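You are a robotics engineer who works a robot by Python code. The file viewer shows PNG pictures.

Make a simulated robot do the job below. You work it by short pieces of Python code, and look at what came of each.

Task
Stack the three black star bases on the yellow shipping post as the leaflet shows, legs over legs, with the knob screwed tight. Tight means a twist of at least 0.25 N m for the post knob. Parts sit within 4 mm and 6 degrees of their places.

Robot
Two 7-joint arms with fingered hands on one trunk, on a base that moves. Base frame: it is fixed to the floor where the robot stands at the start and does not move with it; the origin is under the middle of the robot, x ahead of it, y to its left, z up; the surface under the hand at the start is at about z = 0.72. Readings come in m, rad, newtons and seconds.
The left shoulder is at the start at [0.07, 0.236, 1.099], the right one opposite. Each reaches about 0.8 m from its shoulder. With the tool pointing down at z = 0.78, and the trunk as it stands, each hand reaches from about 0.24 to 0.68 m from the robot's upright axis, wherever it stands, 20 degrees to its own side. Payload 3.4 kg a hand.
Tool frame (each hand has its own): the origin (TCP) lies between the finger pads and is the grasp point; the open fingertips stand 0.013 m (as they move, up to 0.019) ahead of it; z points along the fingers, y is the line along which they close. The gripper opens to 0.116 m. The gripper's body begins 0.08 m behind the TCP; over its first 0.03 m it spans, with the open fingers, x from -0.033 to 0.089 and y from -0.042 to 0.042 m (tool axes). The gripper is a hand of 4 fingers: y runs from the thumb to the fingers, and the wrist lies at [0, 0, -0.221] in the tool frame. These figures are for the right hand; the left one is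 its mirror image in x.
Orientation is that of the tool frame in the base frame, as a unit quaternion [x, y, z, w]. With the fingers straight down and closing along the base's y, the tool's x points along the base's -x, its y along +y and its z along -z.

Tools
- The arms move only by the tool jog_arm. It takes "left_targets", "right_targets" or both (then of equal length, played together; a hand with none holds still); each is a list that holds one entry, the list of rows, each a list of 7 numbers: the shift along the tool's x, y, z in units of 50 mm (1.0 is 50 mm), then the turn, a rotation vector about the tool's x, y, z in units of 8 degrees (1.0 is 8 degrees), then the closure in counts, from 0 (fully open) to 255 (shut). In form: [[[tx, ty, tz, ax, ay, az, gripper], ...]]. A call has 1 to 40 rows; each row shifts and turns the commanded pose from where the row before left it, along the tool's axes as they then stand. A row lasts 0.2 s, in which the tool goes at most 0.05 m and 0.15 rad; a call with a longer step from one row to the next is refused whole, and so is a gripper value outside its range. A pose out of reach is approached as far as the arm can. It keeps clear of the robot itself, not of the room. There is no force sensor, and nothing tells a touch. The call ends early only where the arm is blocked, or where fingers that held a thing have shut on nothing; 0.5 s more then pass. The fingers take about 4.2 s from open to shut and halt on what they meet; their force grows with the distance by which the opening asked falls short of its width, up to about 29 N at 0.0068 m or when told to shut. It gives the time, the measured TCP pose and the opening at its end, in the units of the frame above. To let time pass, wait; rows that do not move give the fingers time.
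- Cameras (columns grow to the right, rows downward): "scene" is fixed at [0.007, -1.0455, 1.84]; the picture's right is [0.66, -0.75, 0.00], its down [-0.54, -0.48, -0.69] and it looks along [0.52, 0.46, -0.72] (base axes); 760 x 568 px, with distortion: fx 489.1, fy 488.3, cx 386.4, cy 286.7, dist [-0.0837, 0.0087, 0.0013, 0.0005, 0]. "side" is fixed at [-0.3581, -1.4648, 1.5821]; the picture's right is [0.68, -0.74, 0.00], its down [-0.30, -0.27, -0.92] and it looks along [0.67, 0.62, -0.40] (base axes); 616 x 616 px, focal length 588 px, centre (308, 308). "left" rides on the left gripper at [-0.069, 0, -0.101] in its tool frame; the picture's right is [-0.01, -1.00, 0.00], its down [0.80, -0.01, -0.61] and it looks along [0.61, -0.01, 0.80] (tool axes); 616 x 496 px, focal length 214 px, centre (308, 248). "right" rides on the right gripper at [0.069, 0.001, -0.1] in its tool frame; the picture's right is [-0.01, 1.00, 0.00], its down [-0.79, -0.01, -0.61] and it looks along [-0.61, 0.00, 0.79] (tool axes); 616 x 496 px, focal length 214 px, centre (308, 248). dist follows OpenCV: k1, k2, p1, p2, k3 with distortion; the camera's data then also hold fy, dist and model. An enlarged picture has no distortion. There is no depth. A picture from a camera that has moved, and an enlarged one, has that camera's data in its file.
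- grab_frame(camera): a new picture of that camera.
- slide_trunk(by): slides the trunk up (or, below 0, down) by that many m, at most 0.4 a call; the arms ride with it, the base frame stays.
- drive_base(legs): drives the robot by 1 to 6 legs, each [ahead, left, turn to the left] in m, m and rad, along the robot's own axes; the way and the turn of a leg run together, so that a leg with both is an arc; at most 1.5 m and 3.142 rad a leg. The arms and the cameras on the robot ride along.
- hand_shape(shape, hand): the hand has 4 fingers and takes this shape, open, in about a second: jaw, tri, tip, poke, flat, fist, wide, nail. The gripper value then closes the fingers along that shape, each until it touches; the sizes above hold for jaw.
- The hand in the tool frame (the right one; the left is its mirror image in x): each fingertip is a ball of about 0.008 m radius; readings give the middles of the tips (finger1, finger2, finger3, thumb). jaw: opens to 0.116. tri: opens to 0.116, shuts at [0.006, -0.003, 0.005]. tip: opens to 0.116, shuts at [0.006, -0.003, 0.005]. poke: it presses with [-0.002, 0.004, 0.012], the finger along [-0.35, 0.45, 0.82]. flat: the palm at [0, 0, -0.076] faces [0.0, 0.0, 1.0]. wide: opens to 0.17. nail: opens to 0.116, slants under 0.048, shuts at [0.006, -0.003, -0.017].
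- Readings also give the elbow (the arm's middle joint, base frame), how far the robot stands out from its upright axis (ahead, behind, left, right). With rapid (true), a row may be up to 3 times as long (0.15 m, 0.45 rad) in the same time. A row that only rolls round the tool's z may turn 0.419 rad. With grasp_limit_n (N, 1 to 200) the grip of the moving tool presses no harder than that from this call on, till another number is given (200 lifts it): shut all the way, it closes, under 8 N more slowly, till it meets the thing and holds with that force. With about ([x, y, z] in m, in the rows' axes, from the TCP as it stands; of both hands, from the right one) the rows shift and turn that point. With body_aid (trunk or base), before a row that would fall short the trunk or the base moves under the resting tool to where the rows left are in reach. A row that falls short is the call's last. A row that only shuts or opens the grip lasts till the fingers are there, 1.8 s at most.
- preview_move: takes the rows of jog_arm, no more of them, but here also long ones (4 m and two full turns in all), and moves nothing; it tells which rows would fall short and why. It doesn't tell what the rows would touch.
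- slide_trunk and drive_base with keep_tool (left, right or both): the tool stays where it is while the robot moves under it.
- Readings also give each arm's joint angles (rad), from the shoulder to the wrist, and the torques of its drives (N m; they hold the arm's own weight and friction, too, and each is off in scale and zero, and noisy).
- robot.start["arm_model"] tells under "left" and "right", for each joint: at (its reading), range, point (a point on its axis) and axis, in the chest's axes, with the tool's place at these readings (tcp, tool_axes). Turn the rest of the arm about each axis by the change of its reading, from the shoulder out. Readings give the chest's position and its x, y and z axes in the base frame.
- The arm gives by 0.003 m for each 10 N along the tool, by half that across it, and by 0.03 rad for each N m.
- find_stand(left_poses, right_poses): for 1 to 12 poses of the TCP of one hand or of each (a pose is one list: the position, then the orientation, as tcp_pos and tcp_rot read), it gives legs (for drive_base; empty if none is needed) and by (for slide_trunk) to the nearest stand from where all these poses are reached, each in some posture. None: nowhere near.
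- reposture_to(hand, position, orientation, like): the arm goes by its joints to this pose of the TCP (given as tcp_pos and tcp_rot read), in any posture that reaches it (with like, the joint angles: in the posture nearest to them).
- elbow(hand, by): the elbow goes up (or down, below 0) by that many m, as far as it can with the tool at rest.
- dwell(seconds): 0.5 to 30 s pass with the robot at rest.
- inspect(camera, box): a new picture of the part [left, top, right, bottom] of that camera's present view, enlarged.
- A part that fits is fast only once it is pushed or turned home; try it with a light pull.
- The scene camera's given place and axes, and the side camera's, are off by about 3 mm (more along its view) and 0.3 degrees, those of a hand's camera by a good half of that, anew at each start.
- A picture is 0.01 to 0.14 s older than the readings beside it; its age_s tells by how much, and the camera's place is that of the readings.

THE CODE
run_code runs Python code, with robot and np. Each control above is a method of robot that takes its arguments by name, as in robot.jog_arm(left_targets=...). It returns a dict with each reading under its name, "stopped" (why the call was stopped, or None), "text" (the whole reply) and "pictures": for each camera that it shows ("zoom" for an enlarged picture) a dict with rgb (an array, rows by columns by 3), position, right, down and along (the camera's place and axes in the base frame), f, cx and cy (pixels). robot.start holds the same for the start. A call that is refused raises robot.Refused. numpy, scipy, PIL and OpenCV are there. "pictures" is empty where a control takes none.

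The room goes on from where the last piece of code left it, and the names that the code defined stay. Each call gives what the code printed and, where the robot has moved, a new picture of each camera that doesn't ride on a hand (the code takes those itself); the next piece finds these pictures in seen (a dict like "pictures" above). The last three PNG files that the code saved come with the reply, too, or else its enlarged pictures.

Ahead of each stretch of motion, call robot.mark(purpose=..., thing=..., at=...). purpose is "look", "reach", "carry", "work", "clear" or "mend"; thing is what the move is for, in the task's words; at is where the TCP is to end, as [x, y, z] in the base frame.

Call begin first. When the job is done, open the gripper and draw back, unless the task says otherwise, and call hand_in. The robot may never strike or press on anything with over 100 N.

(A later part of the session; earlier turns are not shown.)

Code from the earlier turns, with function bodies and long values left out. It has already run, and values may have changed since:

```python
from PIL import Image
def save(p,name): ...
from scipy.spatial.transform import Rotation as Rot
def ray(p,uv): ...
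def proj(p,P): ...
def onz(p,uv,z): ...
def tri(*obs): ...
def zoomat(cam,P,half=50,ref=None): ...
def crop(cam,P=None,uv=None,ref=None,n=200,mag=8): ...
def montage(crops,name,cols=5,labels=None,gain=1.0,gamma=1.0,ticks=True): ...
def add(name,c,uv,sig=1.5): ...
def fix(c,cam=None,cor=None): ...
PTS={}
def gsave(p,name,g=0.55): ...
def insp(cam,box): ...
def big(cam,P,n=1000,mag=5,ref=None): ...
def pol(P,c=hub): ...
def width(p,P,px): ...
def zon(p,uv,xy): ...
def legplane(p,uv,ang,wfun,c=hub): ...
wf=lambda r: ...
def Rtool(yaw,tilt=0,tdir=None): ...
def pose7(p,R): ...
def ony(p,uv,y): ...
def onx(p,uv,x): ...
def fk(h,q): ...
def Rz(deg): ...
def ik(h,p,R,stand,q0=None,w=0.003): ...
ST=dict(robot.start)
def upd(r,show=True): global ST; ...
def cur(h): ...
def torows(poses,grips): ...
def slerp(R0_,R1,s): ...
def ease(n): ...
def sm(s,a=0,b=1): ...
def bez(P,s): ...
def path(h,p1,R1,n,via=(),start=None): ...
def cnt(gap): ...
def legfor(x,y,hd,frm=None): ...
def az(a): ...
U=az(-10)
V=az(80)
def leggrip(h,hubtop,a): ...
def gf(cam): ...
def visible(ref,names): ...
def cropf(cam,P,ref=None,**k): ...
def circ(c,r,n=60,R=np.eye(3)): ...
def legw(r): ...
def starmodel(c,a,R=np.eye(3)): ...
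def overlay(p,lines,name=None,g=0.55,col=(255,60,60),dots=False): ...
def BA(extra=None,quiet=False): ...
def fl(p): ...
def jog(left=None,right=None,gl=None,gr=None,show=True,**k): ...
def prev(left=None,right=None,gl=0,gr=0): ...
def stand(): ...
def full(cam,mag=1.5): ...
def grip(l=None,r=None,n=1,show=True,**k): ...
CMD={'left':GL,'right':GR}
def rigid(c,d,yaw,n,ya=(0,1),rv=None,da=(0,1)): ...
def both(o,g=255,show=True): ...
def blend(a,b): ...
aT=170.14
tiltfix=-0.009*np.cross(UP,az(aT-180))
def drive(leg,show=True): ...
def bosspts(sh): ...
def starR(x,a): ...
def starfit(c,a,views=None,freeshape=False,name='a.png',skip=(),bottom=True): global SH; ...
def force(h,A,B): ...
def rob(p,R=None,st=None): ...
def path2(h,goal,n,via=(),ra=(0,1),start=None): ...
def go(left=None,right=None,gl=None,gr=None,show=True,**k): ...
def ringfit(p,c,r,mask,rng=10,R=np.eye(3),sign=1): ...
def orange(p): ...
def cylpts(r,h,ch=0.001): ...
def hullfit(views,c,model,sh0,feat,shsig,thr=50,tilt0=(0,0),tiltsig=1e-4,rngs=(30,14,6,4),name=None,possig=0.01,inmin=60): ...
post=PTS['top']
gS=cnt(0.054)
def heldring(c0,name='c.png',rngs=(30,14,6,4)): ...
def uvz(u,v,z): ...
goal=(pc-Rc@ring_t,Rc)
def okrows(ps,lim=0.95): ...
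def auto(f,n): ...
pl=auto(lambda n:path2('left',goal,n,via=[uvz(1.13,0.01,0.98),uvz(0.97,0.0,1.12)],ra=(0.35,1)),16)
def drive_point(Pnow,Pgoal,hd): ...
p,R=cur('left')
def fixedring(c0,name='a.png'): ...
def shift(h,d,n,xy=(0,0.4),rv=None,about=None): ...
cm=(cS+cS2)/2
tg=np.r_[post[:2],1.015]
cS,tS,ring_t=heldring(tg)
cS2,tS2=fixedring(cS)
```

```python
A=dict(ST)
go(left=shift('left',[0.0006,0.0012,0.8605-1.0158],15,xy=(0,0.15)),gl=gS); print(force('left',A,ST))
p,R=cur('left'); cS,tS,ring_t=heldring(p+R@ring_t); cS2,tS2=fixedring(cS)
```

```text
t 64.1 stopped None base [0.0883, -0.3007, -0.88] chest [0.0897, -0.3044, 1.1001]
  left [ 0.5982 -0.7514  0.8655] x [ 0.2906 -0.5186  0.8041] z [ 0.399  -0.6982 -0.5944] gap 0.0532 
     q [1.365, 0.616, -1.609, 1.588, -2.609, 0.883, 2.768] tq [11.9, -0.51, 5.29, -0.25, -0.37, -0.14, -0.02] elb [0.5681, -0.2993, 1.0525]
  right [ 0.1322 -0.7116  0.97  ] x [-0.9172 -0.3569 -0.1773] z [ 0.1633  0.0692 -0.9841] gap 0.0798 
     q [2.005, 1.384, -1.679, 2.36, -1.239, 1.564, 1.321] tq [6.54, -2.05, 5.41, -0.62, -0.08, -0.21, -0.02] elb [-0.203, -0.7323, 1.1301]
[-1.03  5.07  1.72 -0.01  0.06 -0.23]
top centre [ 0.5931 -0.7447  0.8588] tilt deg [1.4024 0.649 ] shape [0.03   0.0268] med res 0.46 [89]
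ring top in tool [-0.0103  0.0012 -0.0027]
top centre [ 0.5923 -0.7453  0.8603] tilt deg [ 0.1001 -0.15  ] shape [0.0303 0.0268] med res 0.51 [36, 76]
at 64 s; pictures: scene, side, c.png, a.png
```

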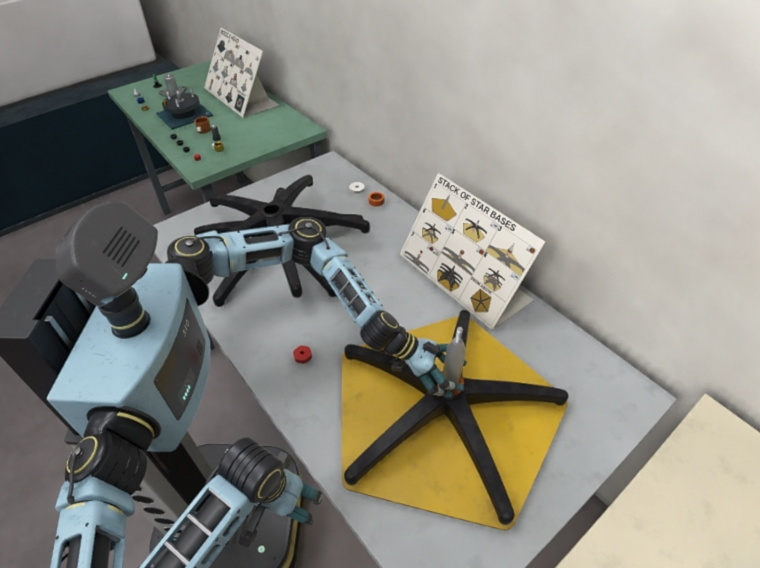

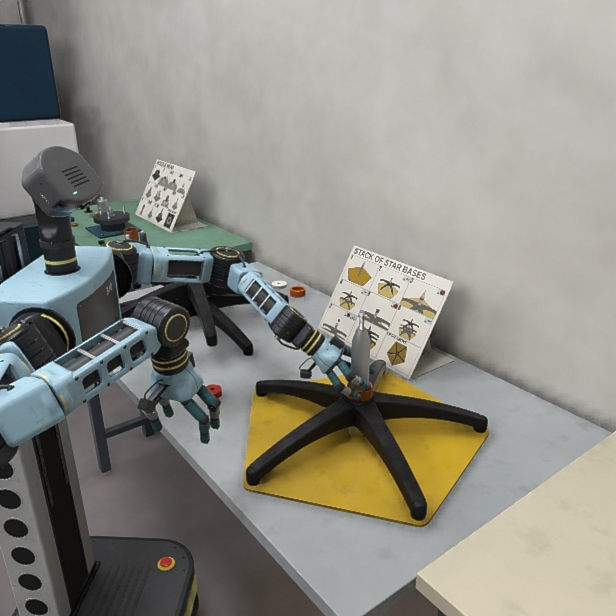

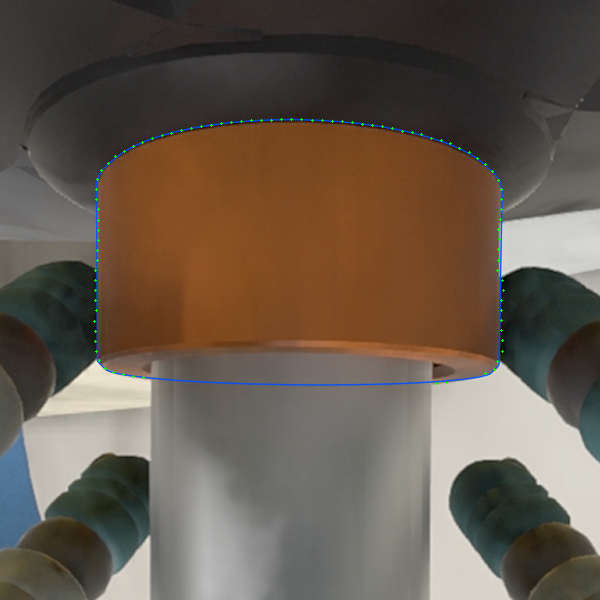

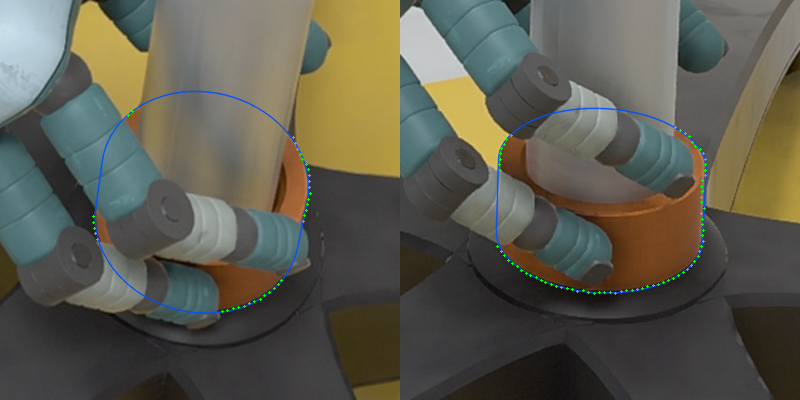

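```python
hB,aB,tB=starfit(PTS['hubA']-[0,0,0.063],169.9,name='b.png')
sPk=(*(0.188*U+0.13*V)[:2],-10,1.1)
def torob(pose,st):
    x,y,hd,cz=st; C=Rz(hd); return C.T@(pose[0]-[x,y,0]),C.T@pose[1]
def pre(G,d=0.11): return (G[0]-d*G[1][:,2],G[1])
GL=leggrip('left',hB,aB-72); GR=leggrip('right',hB,aB+72)
gl_=rob(*torob(pre(GL),sPk)); gr_=rob(*torob(pre(GR),sPk))
p,R=CMD['left']
pl,pr=auto(lambda n:(path2('left',gl_,n,via=[p-0.2*R[:,2]],ra=(0.25,1)),path2('right',gr_,n)),12); print(len(pl))
HP=np.array([[x,y,z] for x in(-.033,.033) for y in(-.065,.065) for z in(0.013,-0.04,-0.08)]+[[0.055,0,-0.1],[-0.09,0,-0.1]])
print([round(min(np.hypot(*(p_+R_@h-post)[:2]) for h in HP),3) for p_,R_ in pl])
r=prev(left=pl,right=pr)
```

```text
hub [0.7195 0.0549 0.8867] angle 169.80 tilt deg [0.0192 0.0526] rms 0.67 n 209 sd [0.0002 0.0002 0.0002 0.0003 0.0004 0.0002]
17
[np.float64(0.039), np.float64(0.042), np.float64(0.051), np.float64(0.061), np.float64(0.06), np.float64(0.066), np.float64(0.081), np.float64(0.087), np.float64(0.094), np.float64(0.101), np.float64(0.108), np.float64(0.113), np.float64(0.117), np.float64(0.12), np.float64(0.122), np.float64(0.124), np.float64(0.124)]
every row is in reach
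left fingertips at the last pose, as now bent (base frame): [[0.497, -0.529, 0.954], [0.479, -0.562, 0.961], [0.537, -0.598, 0.962], [0.557, -0.567, 0.955]]
right fingertips at the last pose, as now bent (base frame): [[0.302, -0.674, 0.958], [0.336, -0.661, 0.964], [0.371, -0.749, 0.964], [0.337, -0.763, 0.957]]
at 64 s; pictures: scene, side, b.png
```

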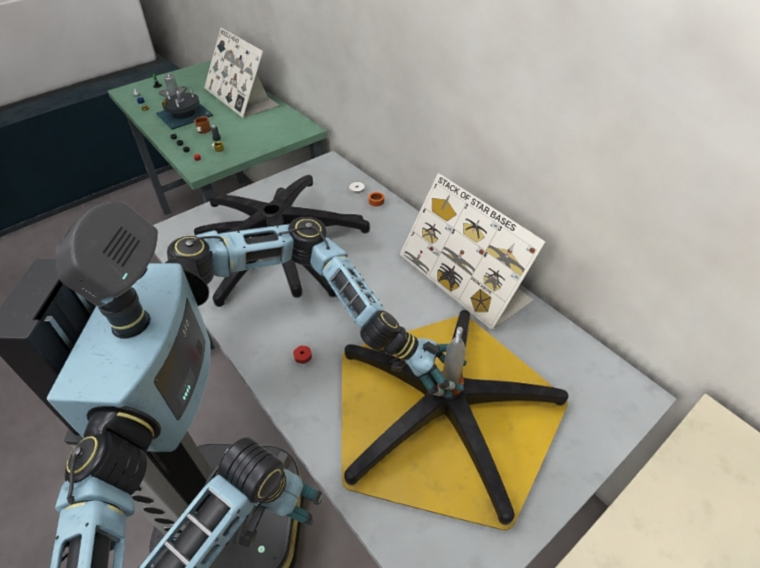

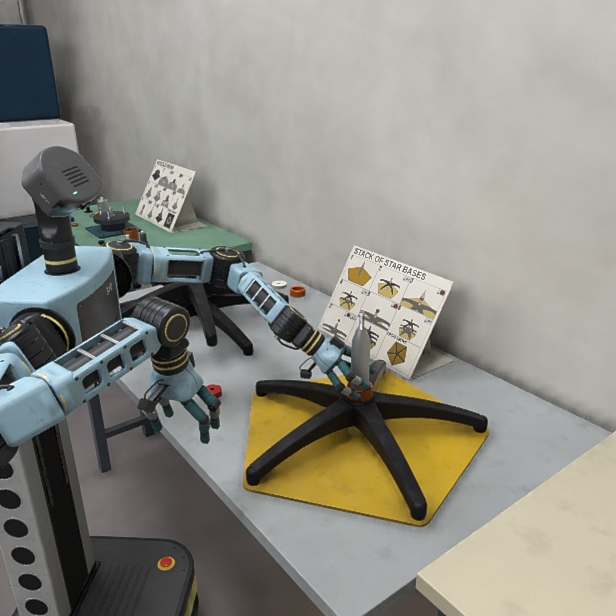

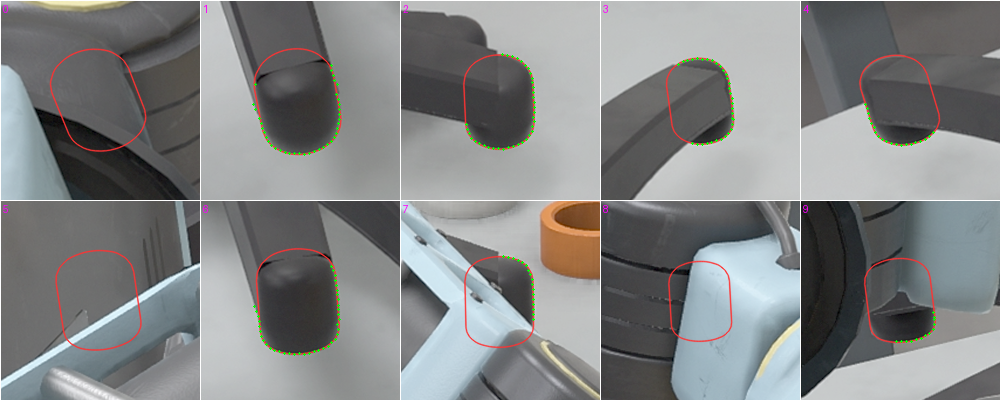

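```python
robot.mark(purpose='clear',thing='first orange spacer',at=fl(gl_[0]))
grip(l=cnt(0.08),show=False); print(ST['left_finger_gap']); assert ST['left_finger_gap']>0.072
n=len(pl)-1
go(pl,pr,np.clip(np.linspace(cnt(0.08),-60,n),0,255),cnt(0.08),show=False)
robot.mark(purpose='reach',thing='second black star base',at=fl(GL[0]))
upd(robot.hand_shape(shape='jaw',hand='left'),False)
drive(legfor(*sPk[:3]))
fixedring(np.r_[post[:2],0.86],'c.png')
FL,L2=full('left',2);FR,R2=full('right',2)
Image.fromarray(np.vstack([overlay(fix(FL),starmodel(hB,aB))[:680],overlay(fix(FR),starmodel(hB,aB))[:680]])).save('a.png')
```

```text
0.081
t 73.6 stopped None base [0.2042, 0.0957, -0.166] chest [0.2086, 0.0952, 1.1015]
  left [0.7009 0.1817 0.9627] x [ 0.1427 -0.9747  0.1718] z [ 0.0364 -0.1683 -0.9851] gap 0.1161 
     q [1.754, 0.881, -1.543, 1.829, -1.375, 1.536, 1.269] tq [9.98, -1.73, 5.01, -1.43, 0.09, -0.11, 0.03] elb [0.5352, 0.4785, 1.1368]
  right [ 0.6611 -0.0514  0.9665] x [-0.4631 -0.8691 -0.1739] z [ 0.0754  0.1569 -0.9847] gap 0.0799 
     q [1.892, 0.609, -1.698, 1.737, -1.274, 1.412, 1.442] tq [13.66, -0.07, 6.58, -0.79, -0.09, -0.19, -0.05] elb [0.4433, -0.3162, 1.1769]
turn [40.9092 41.0401 41.1734 41.0306]
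top centre [ 0.5926 -0.745   0.8601] tilt deg [-0.3409  0.3399] shape [0.0305 0.0268] med res 0.47 [91, 92]
at 74 s; pictures: scene, side, c.png, a.png
```

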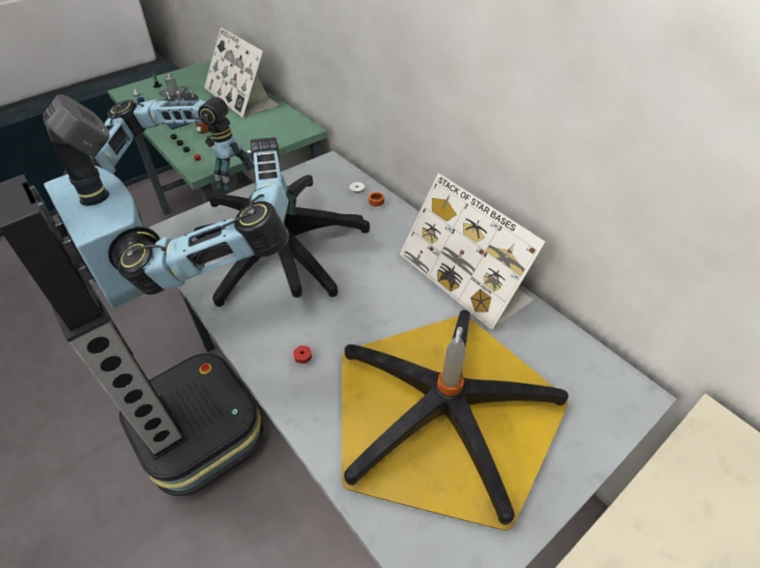

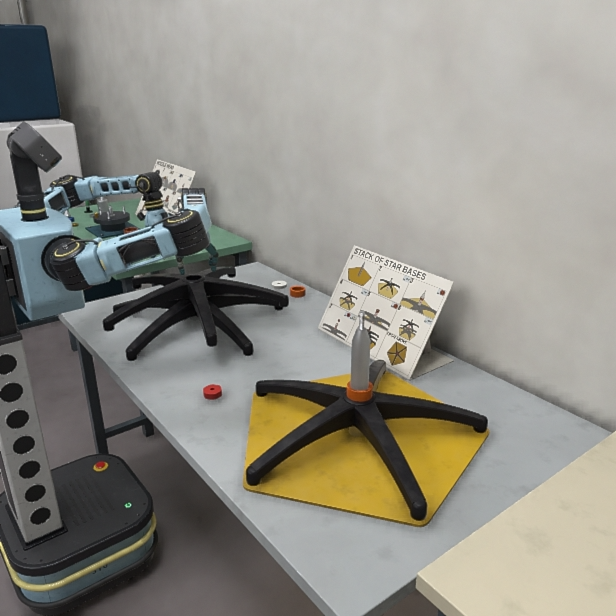

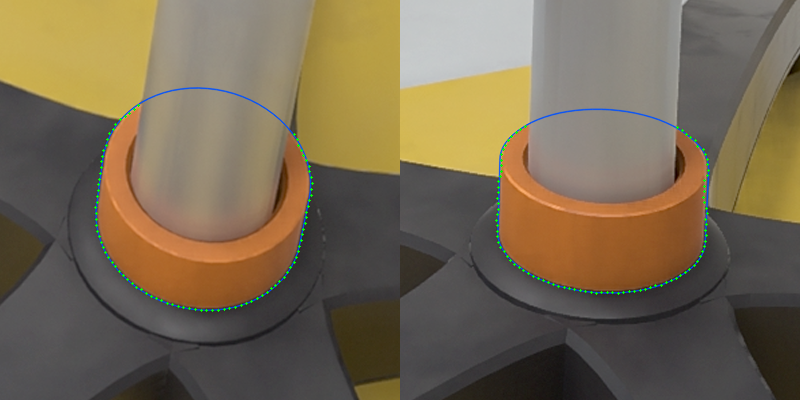

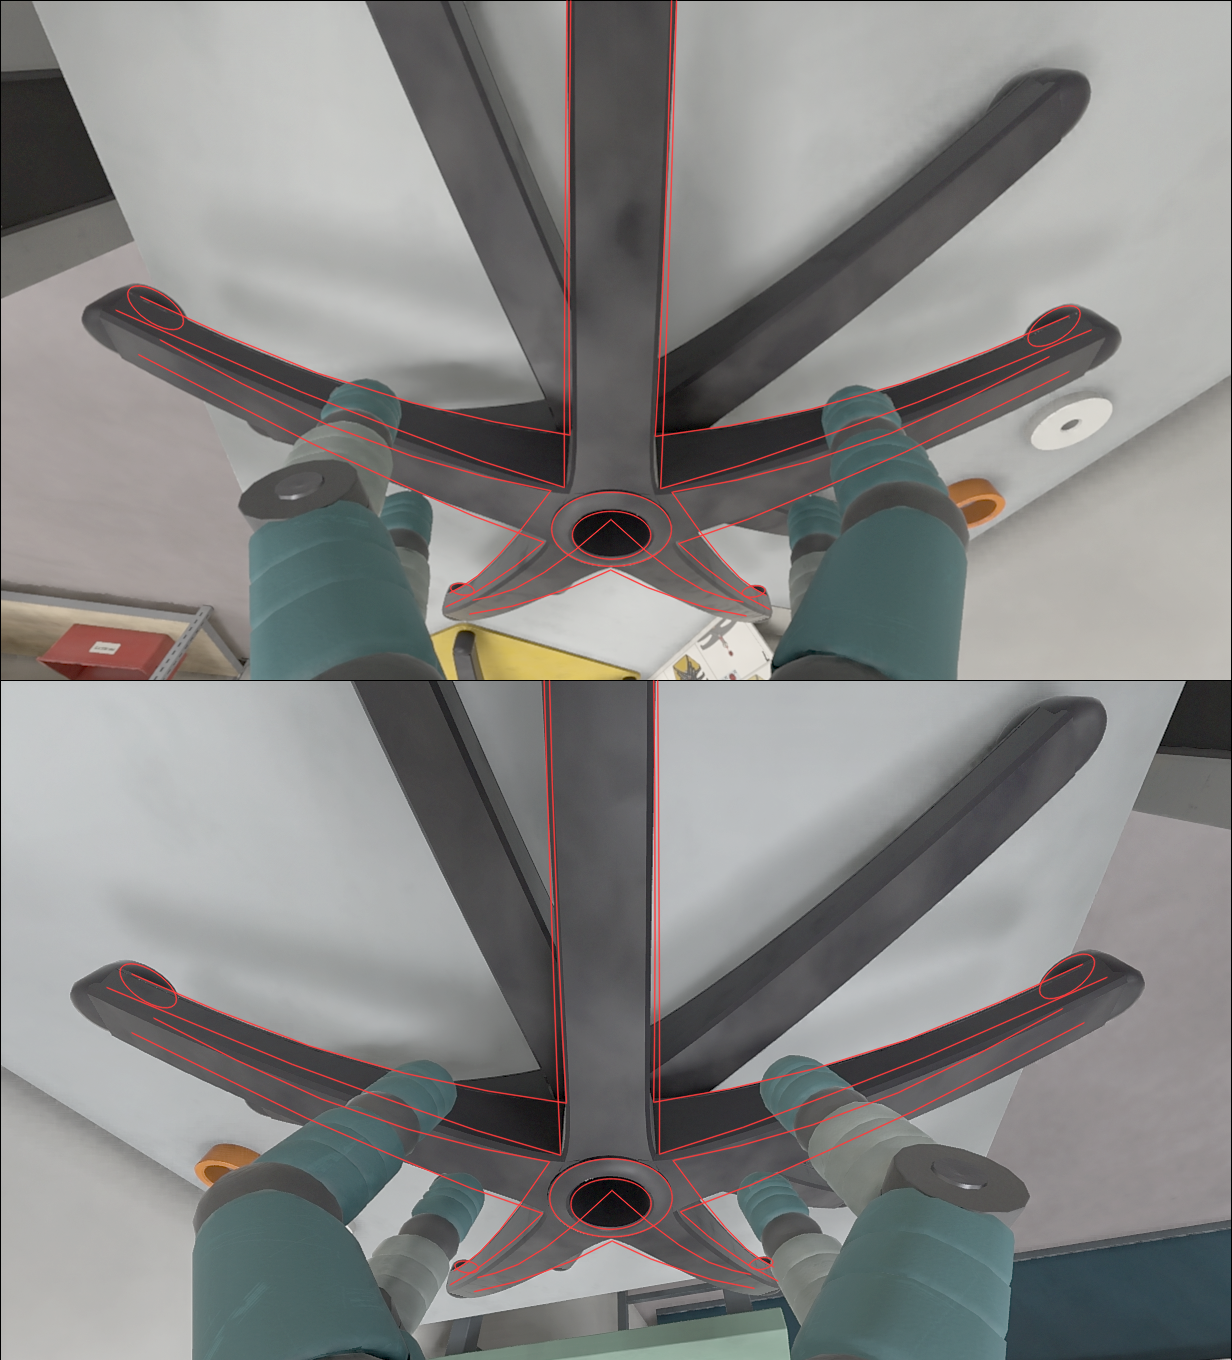

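```python
def blendcmd(h,w=0.5):
    p,R=cur(h); CMD[h]=((1-w)*CMD[h][0]+w*p,slerp(CMD[h][1],R,w))
for h in CMD: print(h,CMD[h][0]-cur(h)[0],Rot.from_matrix(CMD[h][1]@cur(h)[1].T).as_rotvec()); blendcmd(h,0.7)
n=9
go(path2('left',GL,n),path2('right',GR,n),np.linspace(14,cnt(0.066),n),np.linspace(cnt(0.08),cnt(0.066),n),show=False)
for h in CMD: print(h,CMD[h][0]-cur(h)[0],Rot.from_matrix(CMD[h][1]@cur(h)[1].T).as_rotvec())
assert max(np.linalg.norm(CMD[h][0]-cur(h)[0]) for h in CMD)<0.0035
grip(255,255)
FLg2,_=full('left',2);FRg2,_=full('right',2)
assert all(0.035<ST[h+'_finger_gap']<0.041 for h in CMD)
robot.mark(purpose='carry',thing='second black star base',at=fl(leggrip('right',np.r_[post[:2],0.922],242.1)[0]))
d=-0.05*V+[0,0,1.16-hB[2]]
o=rigid(hB,d,aT-aB,16,rv=tiltfix,ya=(0.1,1),da=(0.25,1)); r=prev(left=o['left'],right=o['right'],gl=255,gr=255)
if 'every row is in reach' in r['text']:
    both(o); HC=hB+d
    FL,L2=full('left',2);FR,R2=full('right',2)
    Image.fromarray(np.vstack([blend(FLg2,FL)[350:],blend(FRg2,FR)[350:]])).save('c.png')
    cF,aF,tF=starfit(HC,aT)
```

```text
left [0.0002 0.0025 0.0023] [-0.0035  0.011  -0.0004]
right [ 0.0004  0.0012 -0.0015] [-0.0035 -0.0061  0.007 ]
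left [-0.0012  0.0007  0.0015] [ 0.0001  0.0007 -0.0017]
right [ 0.0009  0.0008 -0.0003] [-0.0014 -0.0029  0.0038]
t 78.0 stopped None base [0.2042, 0.0957, -0.166] chest [0.2098, 0.0946, 1.0999]
  left [0.7062 0.1591 0.856 ] x [ 0.1328 -0.9756  0.1749] z [ 0.0202 -0.1738 -0.9846] gap 0.0392 
     q [1.562, 0.819, -1.635, 1.805, -1.543, 1.333, 1.276] tq [10.29, -0.66, 5.64, 0.2, 0.36, -0.22, 0.07] elb [0.5446, 0.4642, 1.0946]
  right [ 0.6687 -0.0394  0.856 ] x [-0.4693 -0.8659 -0.1729] z [ 0.077   0.1549 -0.9849] gap 0.0385 
     q [1.709, 0.56, -1.81, 1.731, -1.463, 1.215, 1.48] tq [14.41, 0.32, 7.68, 0.46, 0.05, -0.45, -0.01] elb [0.4593, -0.3071, 1.1281]
every row is in reach
left fingertips at the last pose, as now bent (base frame): [[0.668, 0.123, 1.12], [0.671, 0.085, 1.127], [0.727, 0.093, 1.128], [0.719, 0.13, 1.122]]
right fingertips at the last pose, as now bent (base frame): [[0.63, -0.092, 1.122], [0.645, -0.058, 1.129], [0.694, -0.084, 1.129], [0.675, -0.116, 1.122]]
t 81.8 stopped None base [0.2042, 0.0957, -0.166] chest [0.2115, 0.0941, 1.1004]
  left [0.697  0.1082 1.1286] x [ 0.1384 -0.9755  0.1708] z [ 0.0218 -0.1694 -0.9853] gap 0.0392 
     q [2.019, 0.503, -1.405, 1.396, -1.176, 1.829, 1.319] tq [14.28, -1.58, 7.0, -1.71, 0.4, -1.2, 0.07] elb [0.5531, 0.3825, 1.214]
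  right [ 0.6623 -0.0897  1.1299] x [-0.4631 -0.8691 -0.1739] z [ 0.0754  0.1569 -0.9847] gap 0.0387 
     q [2.11, 0.567, -1.529, 1.429, -1.091, 1.78, 1.299] tq [18.25, -0.65, 9.12, -1.51, 0.19, -1.36, -0.04] elb [0.4271, -0.3027, 1.2249]
hub [0.712  0.0049 1.1597] angle 170.06 tilt deg [-0.2451  0.8289] rms 0.78 n 243 sd [0.0002 0.0002 0.0001 0.0003 0.0003 0.0002]
at 82 s; pictures: scene, side, c.png, a.png
```

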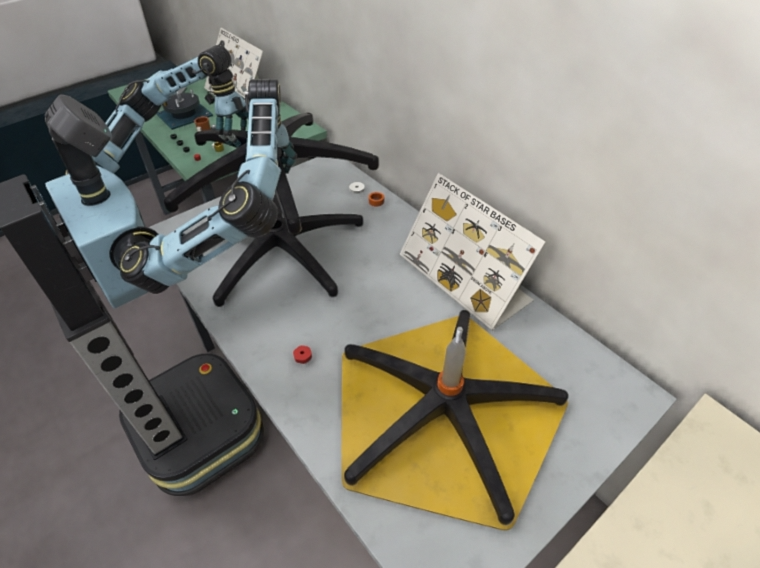

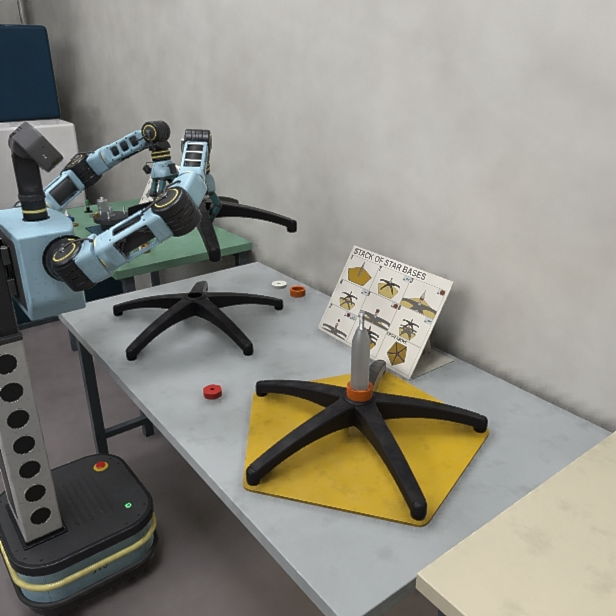

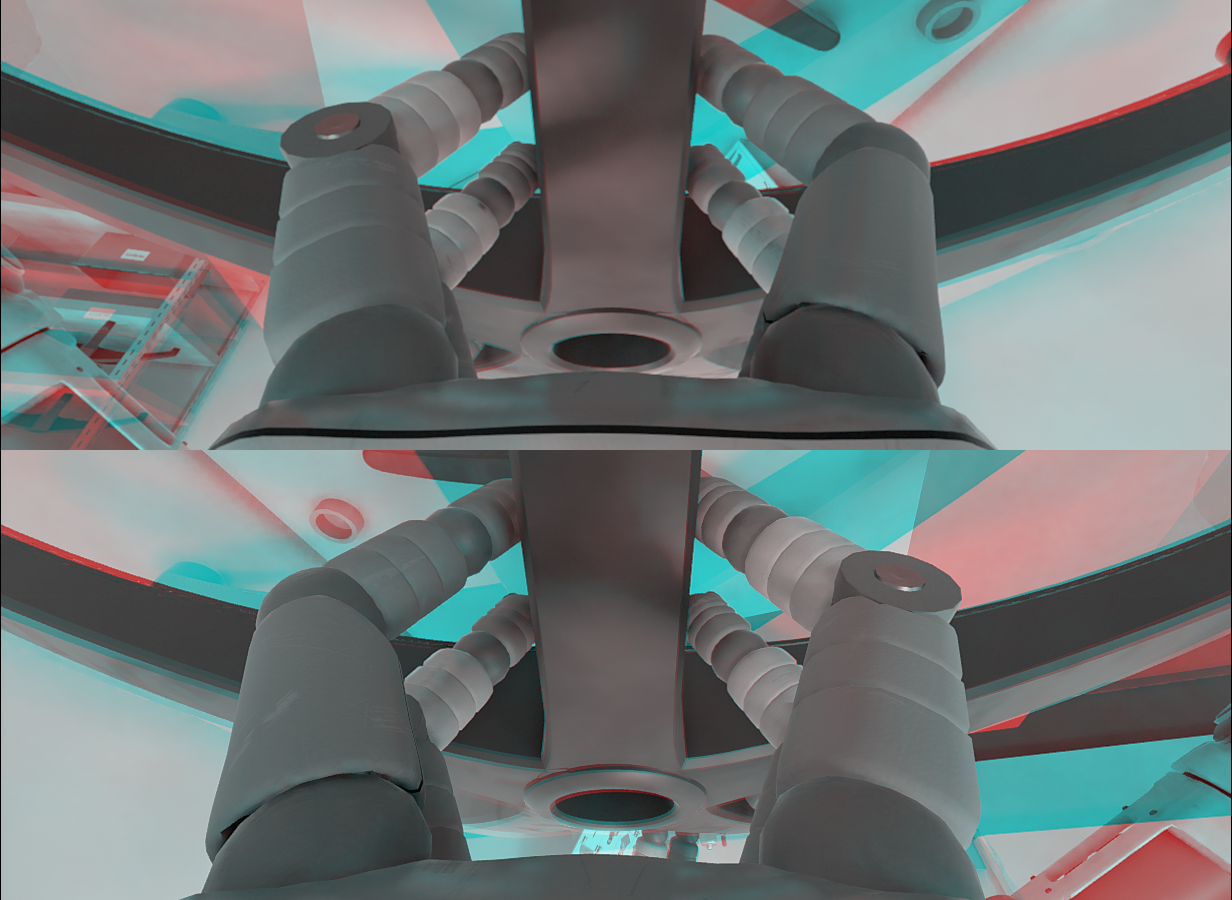

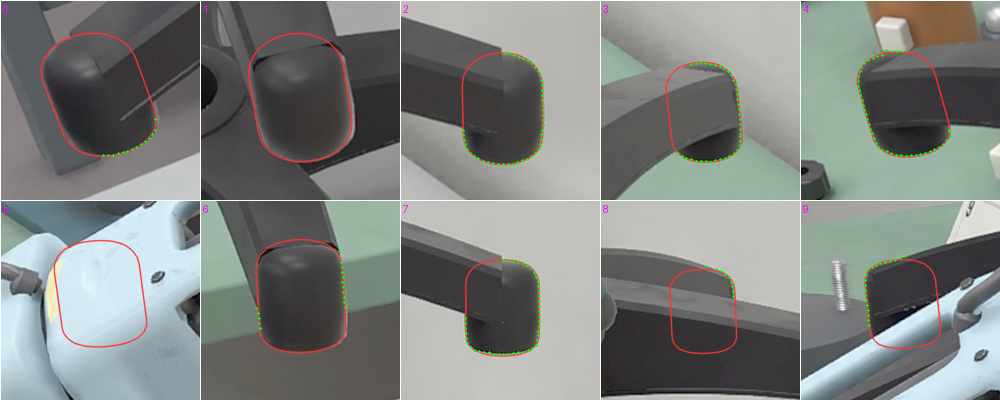

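```python
hCc,aCc,_=starfit(hB-[0,0,0.063],192,name='b.png')
dd=Rz(-9.4).T@(post-cF)
Q,t=drive([float(dd[0]),float(dd[1]),0.0]); HC=Q@cF+t; aC=aF+np.degrees(np.arctan2(Q[1,0],Q[0,0])); print(HC,aC,post)
cF,aF,tF=starfit(HC,aC,skip=(1,))
```

```text
hub [0.7197 0.0554 0.8244] angle 191.82 tilt deg [0.0092 0.0062] rms 0.64 n 239 sd [0.0001 0.0002 0.0001 0.0003 0.0003 0.0003]
t 86.2 stopped None base [0.0812, -0.6597, -0.17] chest [0.0906, -0.6598, 1.0991]
  left [ 0.5748 -0.6501  1.129 ] x [ 0.1312 -0.976   0.1735] z [ 0.0214 -0.1722 -0.9848] gap 0.039 
     q [2.019, 0.506, -1.405, 1.4, -1.176, 1.827, 1.323] tq [14.04, -2.5, 7.07, -1.72, 0.46, -1.09, -0.03] elb [0.4339, -0.37, 1.2148]
  right [ 0.5384 -0.8487  1.1311] x [-0.4693 -0.8659 -0.1729] z [ 0.077   0.1549 -0.9849] gap 0.0387 
     q [2.112, 0.567, -1.529, 1.431, -1.091, 1.778, 1.299] tq [17.31, -0.76, 8.85, -1.55, 0.1, -1.31, 0.0] elb [0.3003, -1.0609, 1.2278]
turn [-0.2292 -0.409  -0.4194 -0.4757]
[ 0.5889 -0.7539  1.1597] 169.67370497605737 [ 0.5913 -0.7453  1.0492]
hub [ 0.5894 -0.7536  1.1599] angle 169.65 tilt deg [-0.1775  0.7188] rms 0.76 n 372 sd [0.0001 0.     0.0001 0.0002 0.0002 0.0001]
at 86 s; pictures: scene, side, b.png, a.png
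```

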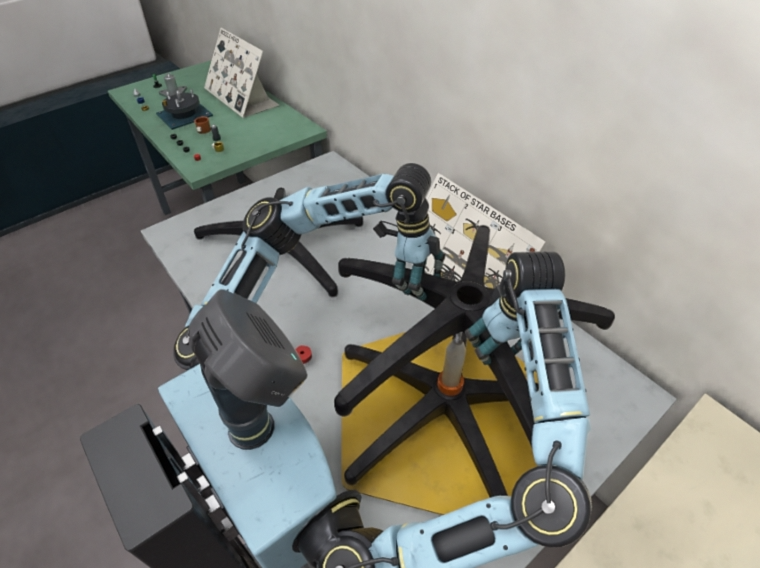

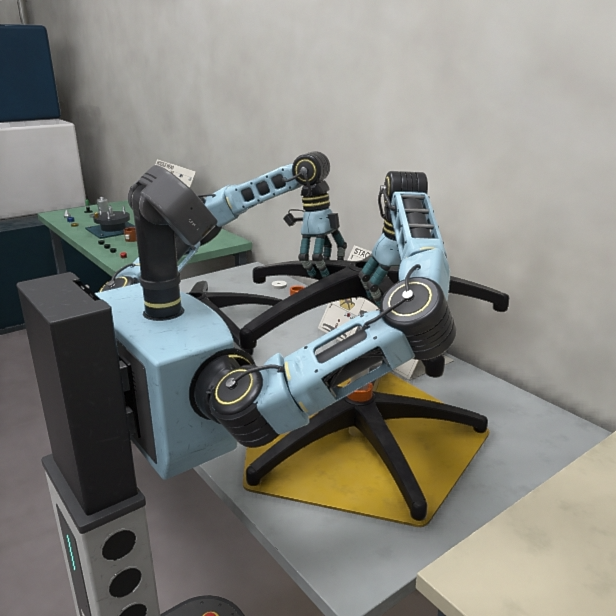

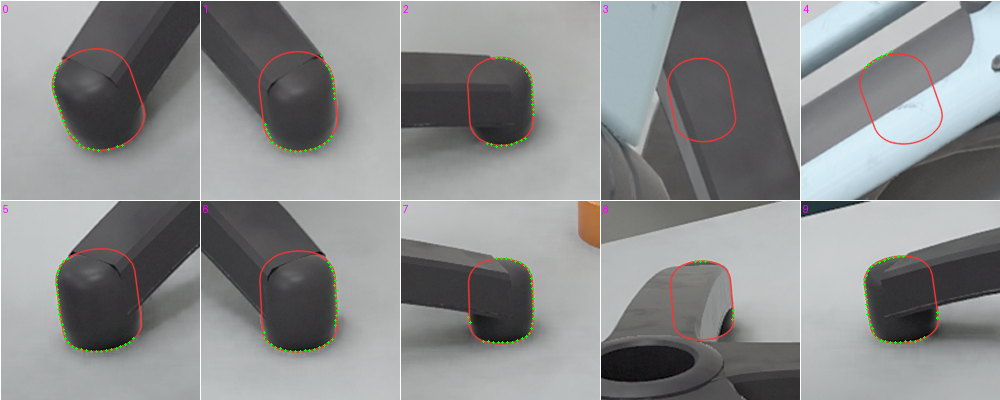

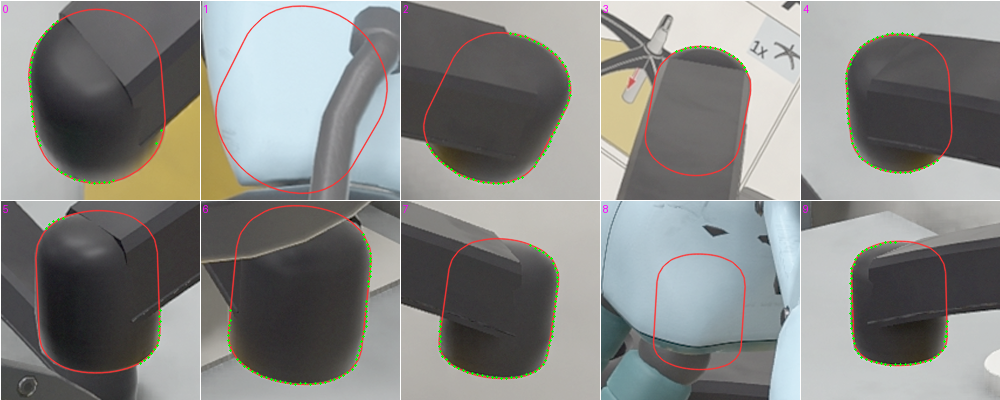

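```python
tg=np.r_[post[:2],0.935]
o=rigid(cF,tg-cF-[0,0.0007,0],aT-aF,20,ya=(0,0.25),rv=-tF,da=(0,0.22)); r=prev(left=o['left'],right=o['right'],gl=255,gr=255)
if 'every row is in reach' in r['text']:
    both(o)
    cF,aF,tF=starfit(tg,aT); print('err',cF-tg)
```

```text
every row is in reach
left fingertips at the last pose, as now bent (base frame): [[0.549, -0.629, 0.896], [0.552, -0.666, 0.903], [0.608, -0.658, 0.904], [0.6, -0.623, 0.898]]
right fingertips at the last pose, as now bent (base frame): [[0.51, -0.844, 0.897], [0.526, -0.81, 0.904], [0.575, -0.837, 0.905], [0.555, -0.868, 0.897]]
t 90.6 stopped None base [0.0812, -0.6597, -0.17] chest [0.0903, -0.6612, 1.1]
  left [ 0.5772 -0.6439  0.9037] x [ 0.1369 -0.9748  0.176 ] z [ 0.0376 -0.1725 -0.9843] gap 0.0386 
     q [1.669, 0.703, -1.618, 1.794, -1.48, 1.393, 1.395] tq [13.6, -2.39, 8.53, -0.42, 0.02, -1.03, 0.07] elb [0.4398, -0.325, 1.1221]
  right [ 0.5419 -0.8419  0.903 ] x [-0.4613 -0.8685 -0.1816] z [ 0.0914  0.1571 -0.9833] gap 0.0384 
     q [1.775, 0.71, -1.74, 1.803, -1.407, 1.316, 1.391] tq [17.46, -0.77, 10.43, 0.13, 0.05, -1.16, -0.09] elb [0.3091, -1.0985, 1.1411]
hub [ 0.5912 -0.7463  0.9336] angle 170.12 tilt deg [-0.0522  0.1385] rms 0.76 n 331 sd [0.0001 0.0001 0.0001 0.0002 0.0003 0.0001]
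err [-0.0001 -0.0011 -0.0014]
at 91 s; pictures: scene, side, a.png
```

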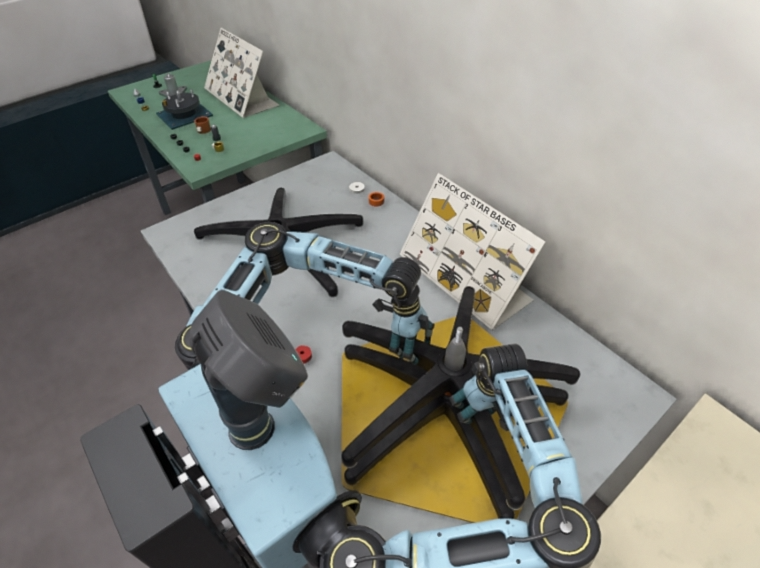

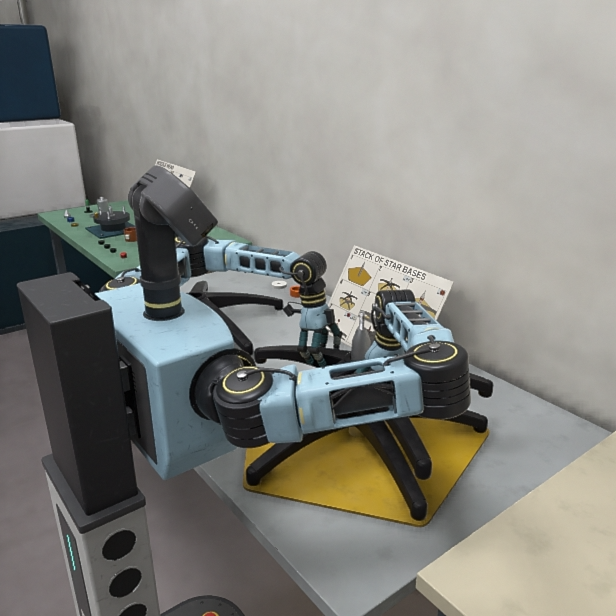

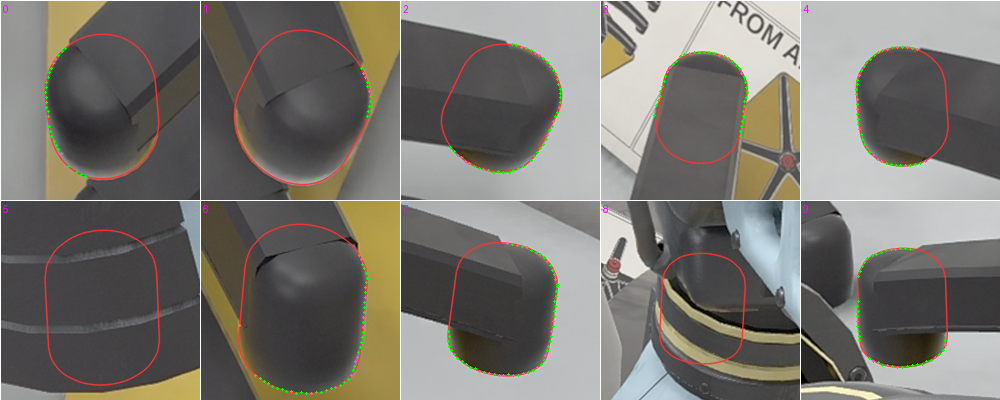

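```python
A=dict(ST); tg=np.r_[post[:2],0.9205]
both(rigid(cF,tg-cF,aT-aF,5,ya=(0,0.5),rv=-tF,da=(0,0.5)),show=False)
for h in CMD: print(h,force(h,A,ST),cur(h)[0])
cF,aF,tF=starfit(tg,aT); print('err',cF-tg)
montage([cropf(cam,np.r_[post[:2],0.87],n=500,mag=6) for cam in('scene','side')],'b.png',cols=2,gamma=.7,ticks=False)
```

```text
left [ 0.97 -0.71  0.95 -0.04  0.23 -0.02] [ 0.5766 -0.6416  0.8908]
right [-2.62 -0.28 -1.04  0.25 -0.62 -0.08] [ 0.5409 -0.842   0.8915]
hub [ 0.5915 -0.7452  0.9211] angle 169.99 tilt deg [0.1796 0.1204] rms 0.97 n 346 sd [0.0001 0.0001 0.0001 0.0002 0.0002 0.0001]
err [0.0001 0.0001 0.0006]
at 92 s; pictures: scene, side, a.png, b.png
```

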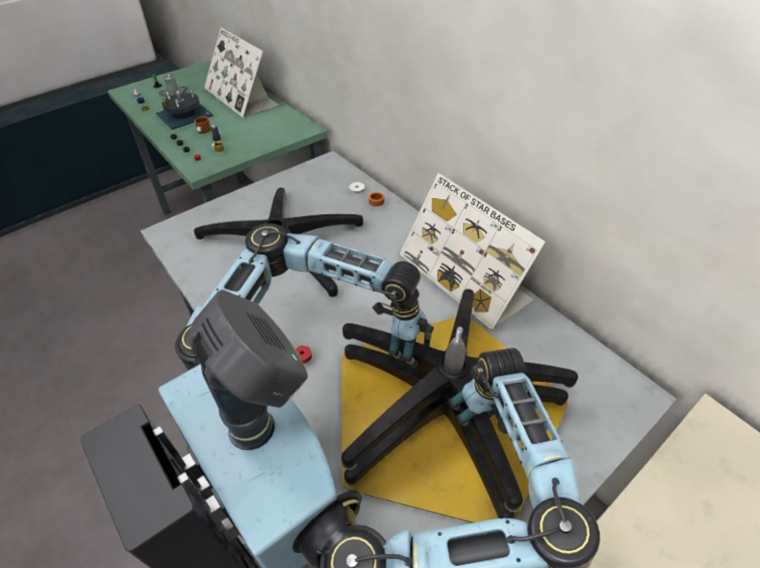

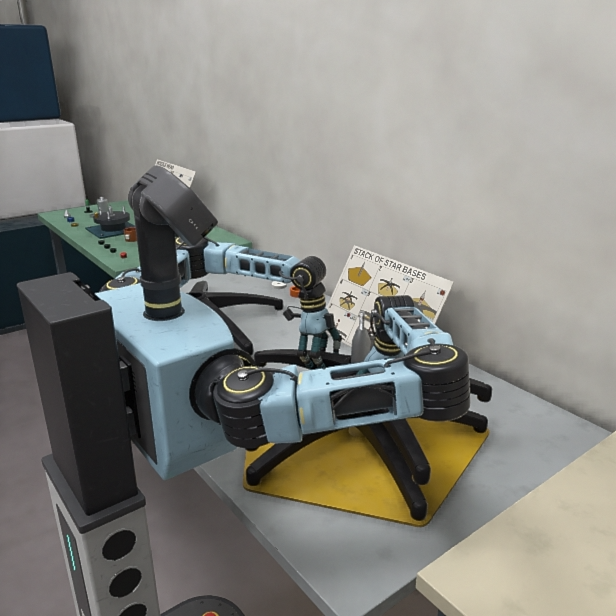

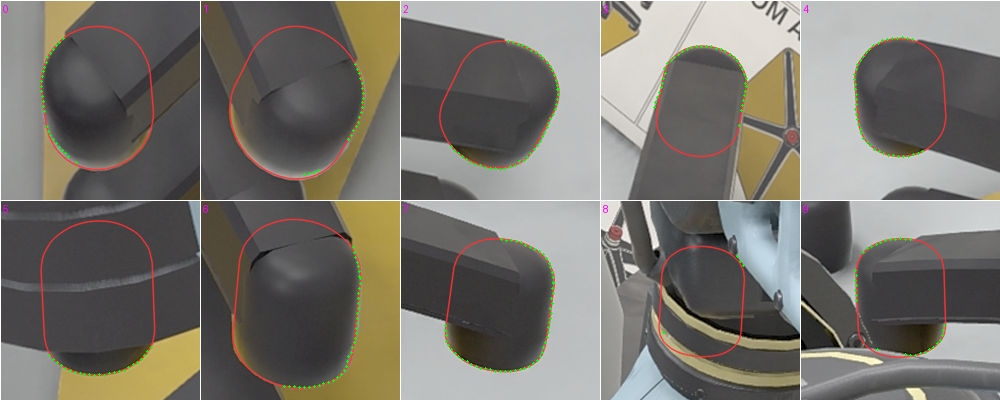

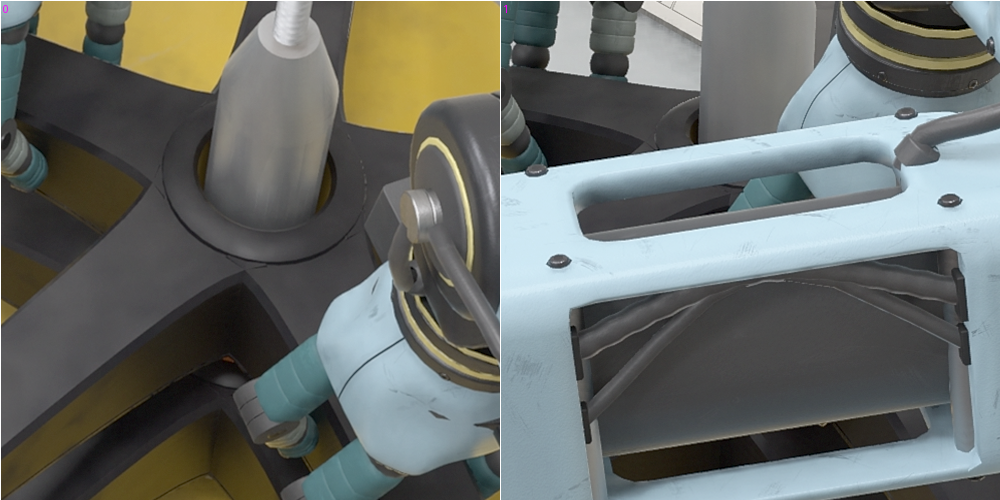

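```python
both(rigid(cF,[0,0,-0.002],0.1,2,rv=-0.5*tF),show=False)
for h in CMD: print(h,force(h,A,ST),cur(h)[0])
cF,aF,tF=starfit(tg,aT)
```

```text
left [-3.64  1.26 -1.03 -0.89 -0.72  0.11] [ 0.5775 -0.6422  0.8894]
right [-1.02  2.07 -2.92  0.1  -0.38 -0.05] [ 0.5419 -0.8391  0.8894]
hub [ 0.5916 -0.7448  0.9201] angle 170.07 tilt deg [ 0.1019 -0.0116] rms 0.97 n 344 sd [0.0001 0.0001 0.0001 0.0002 0.0002 0.0001]
at 93 s; pictures: scene, side, a.png
```

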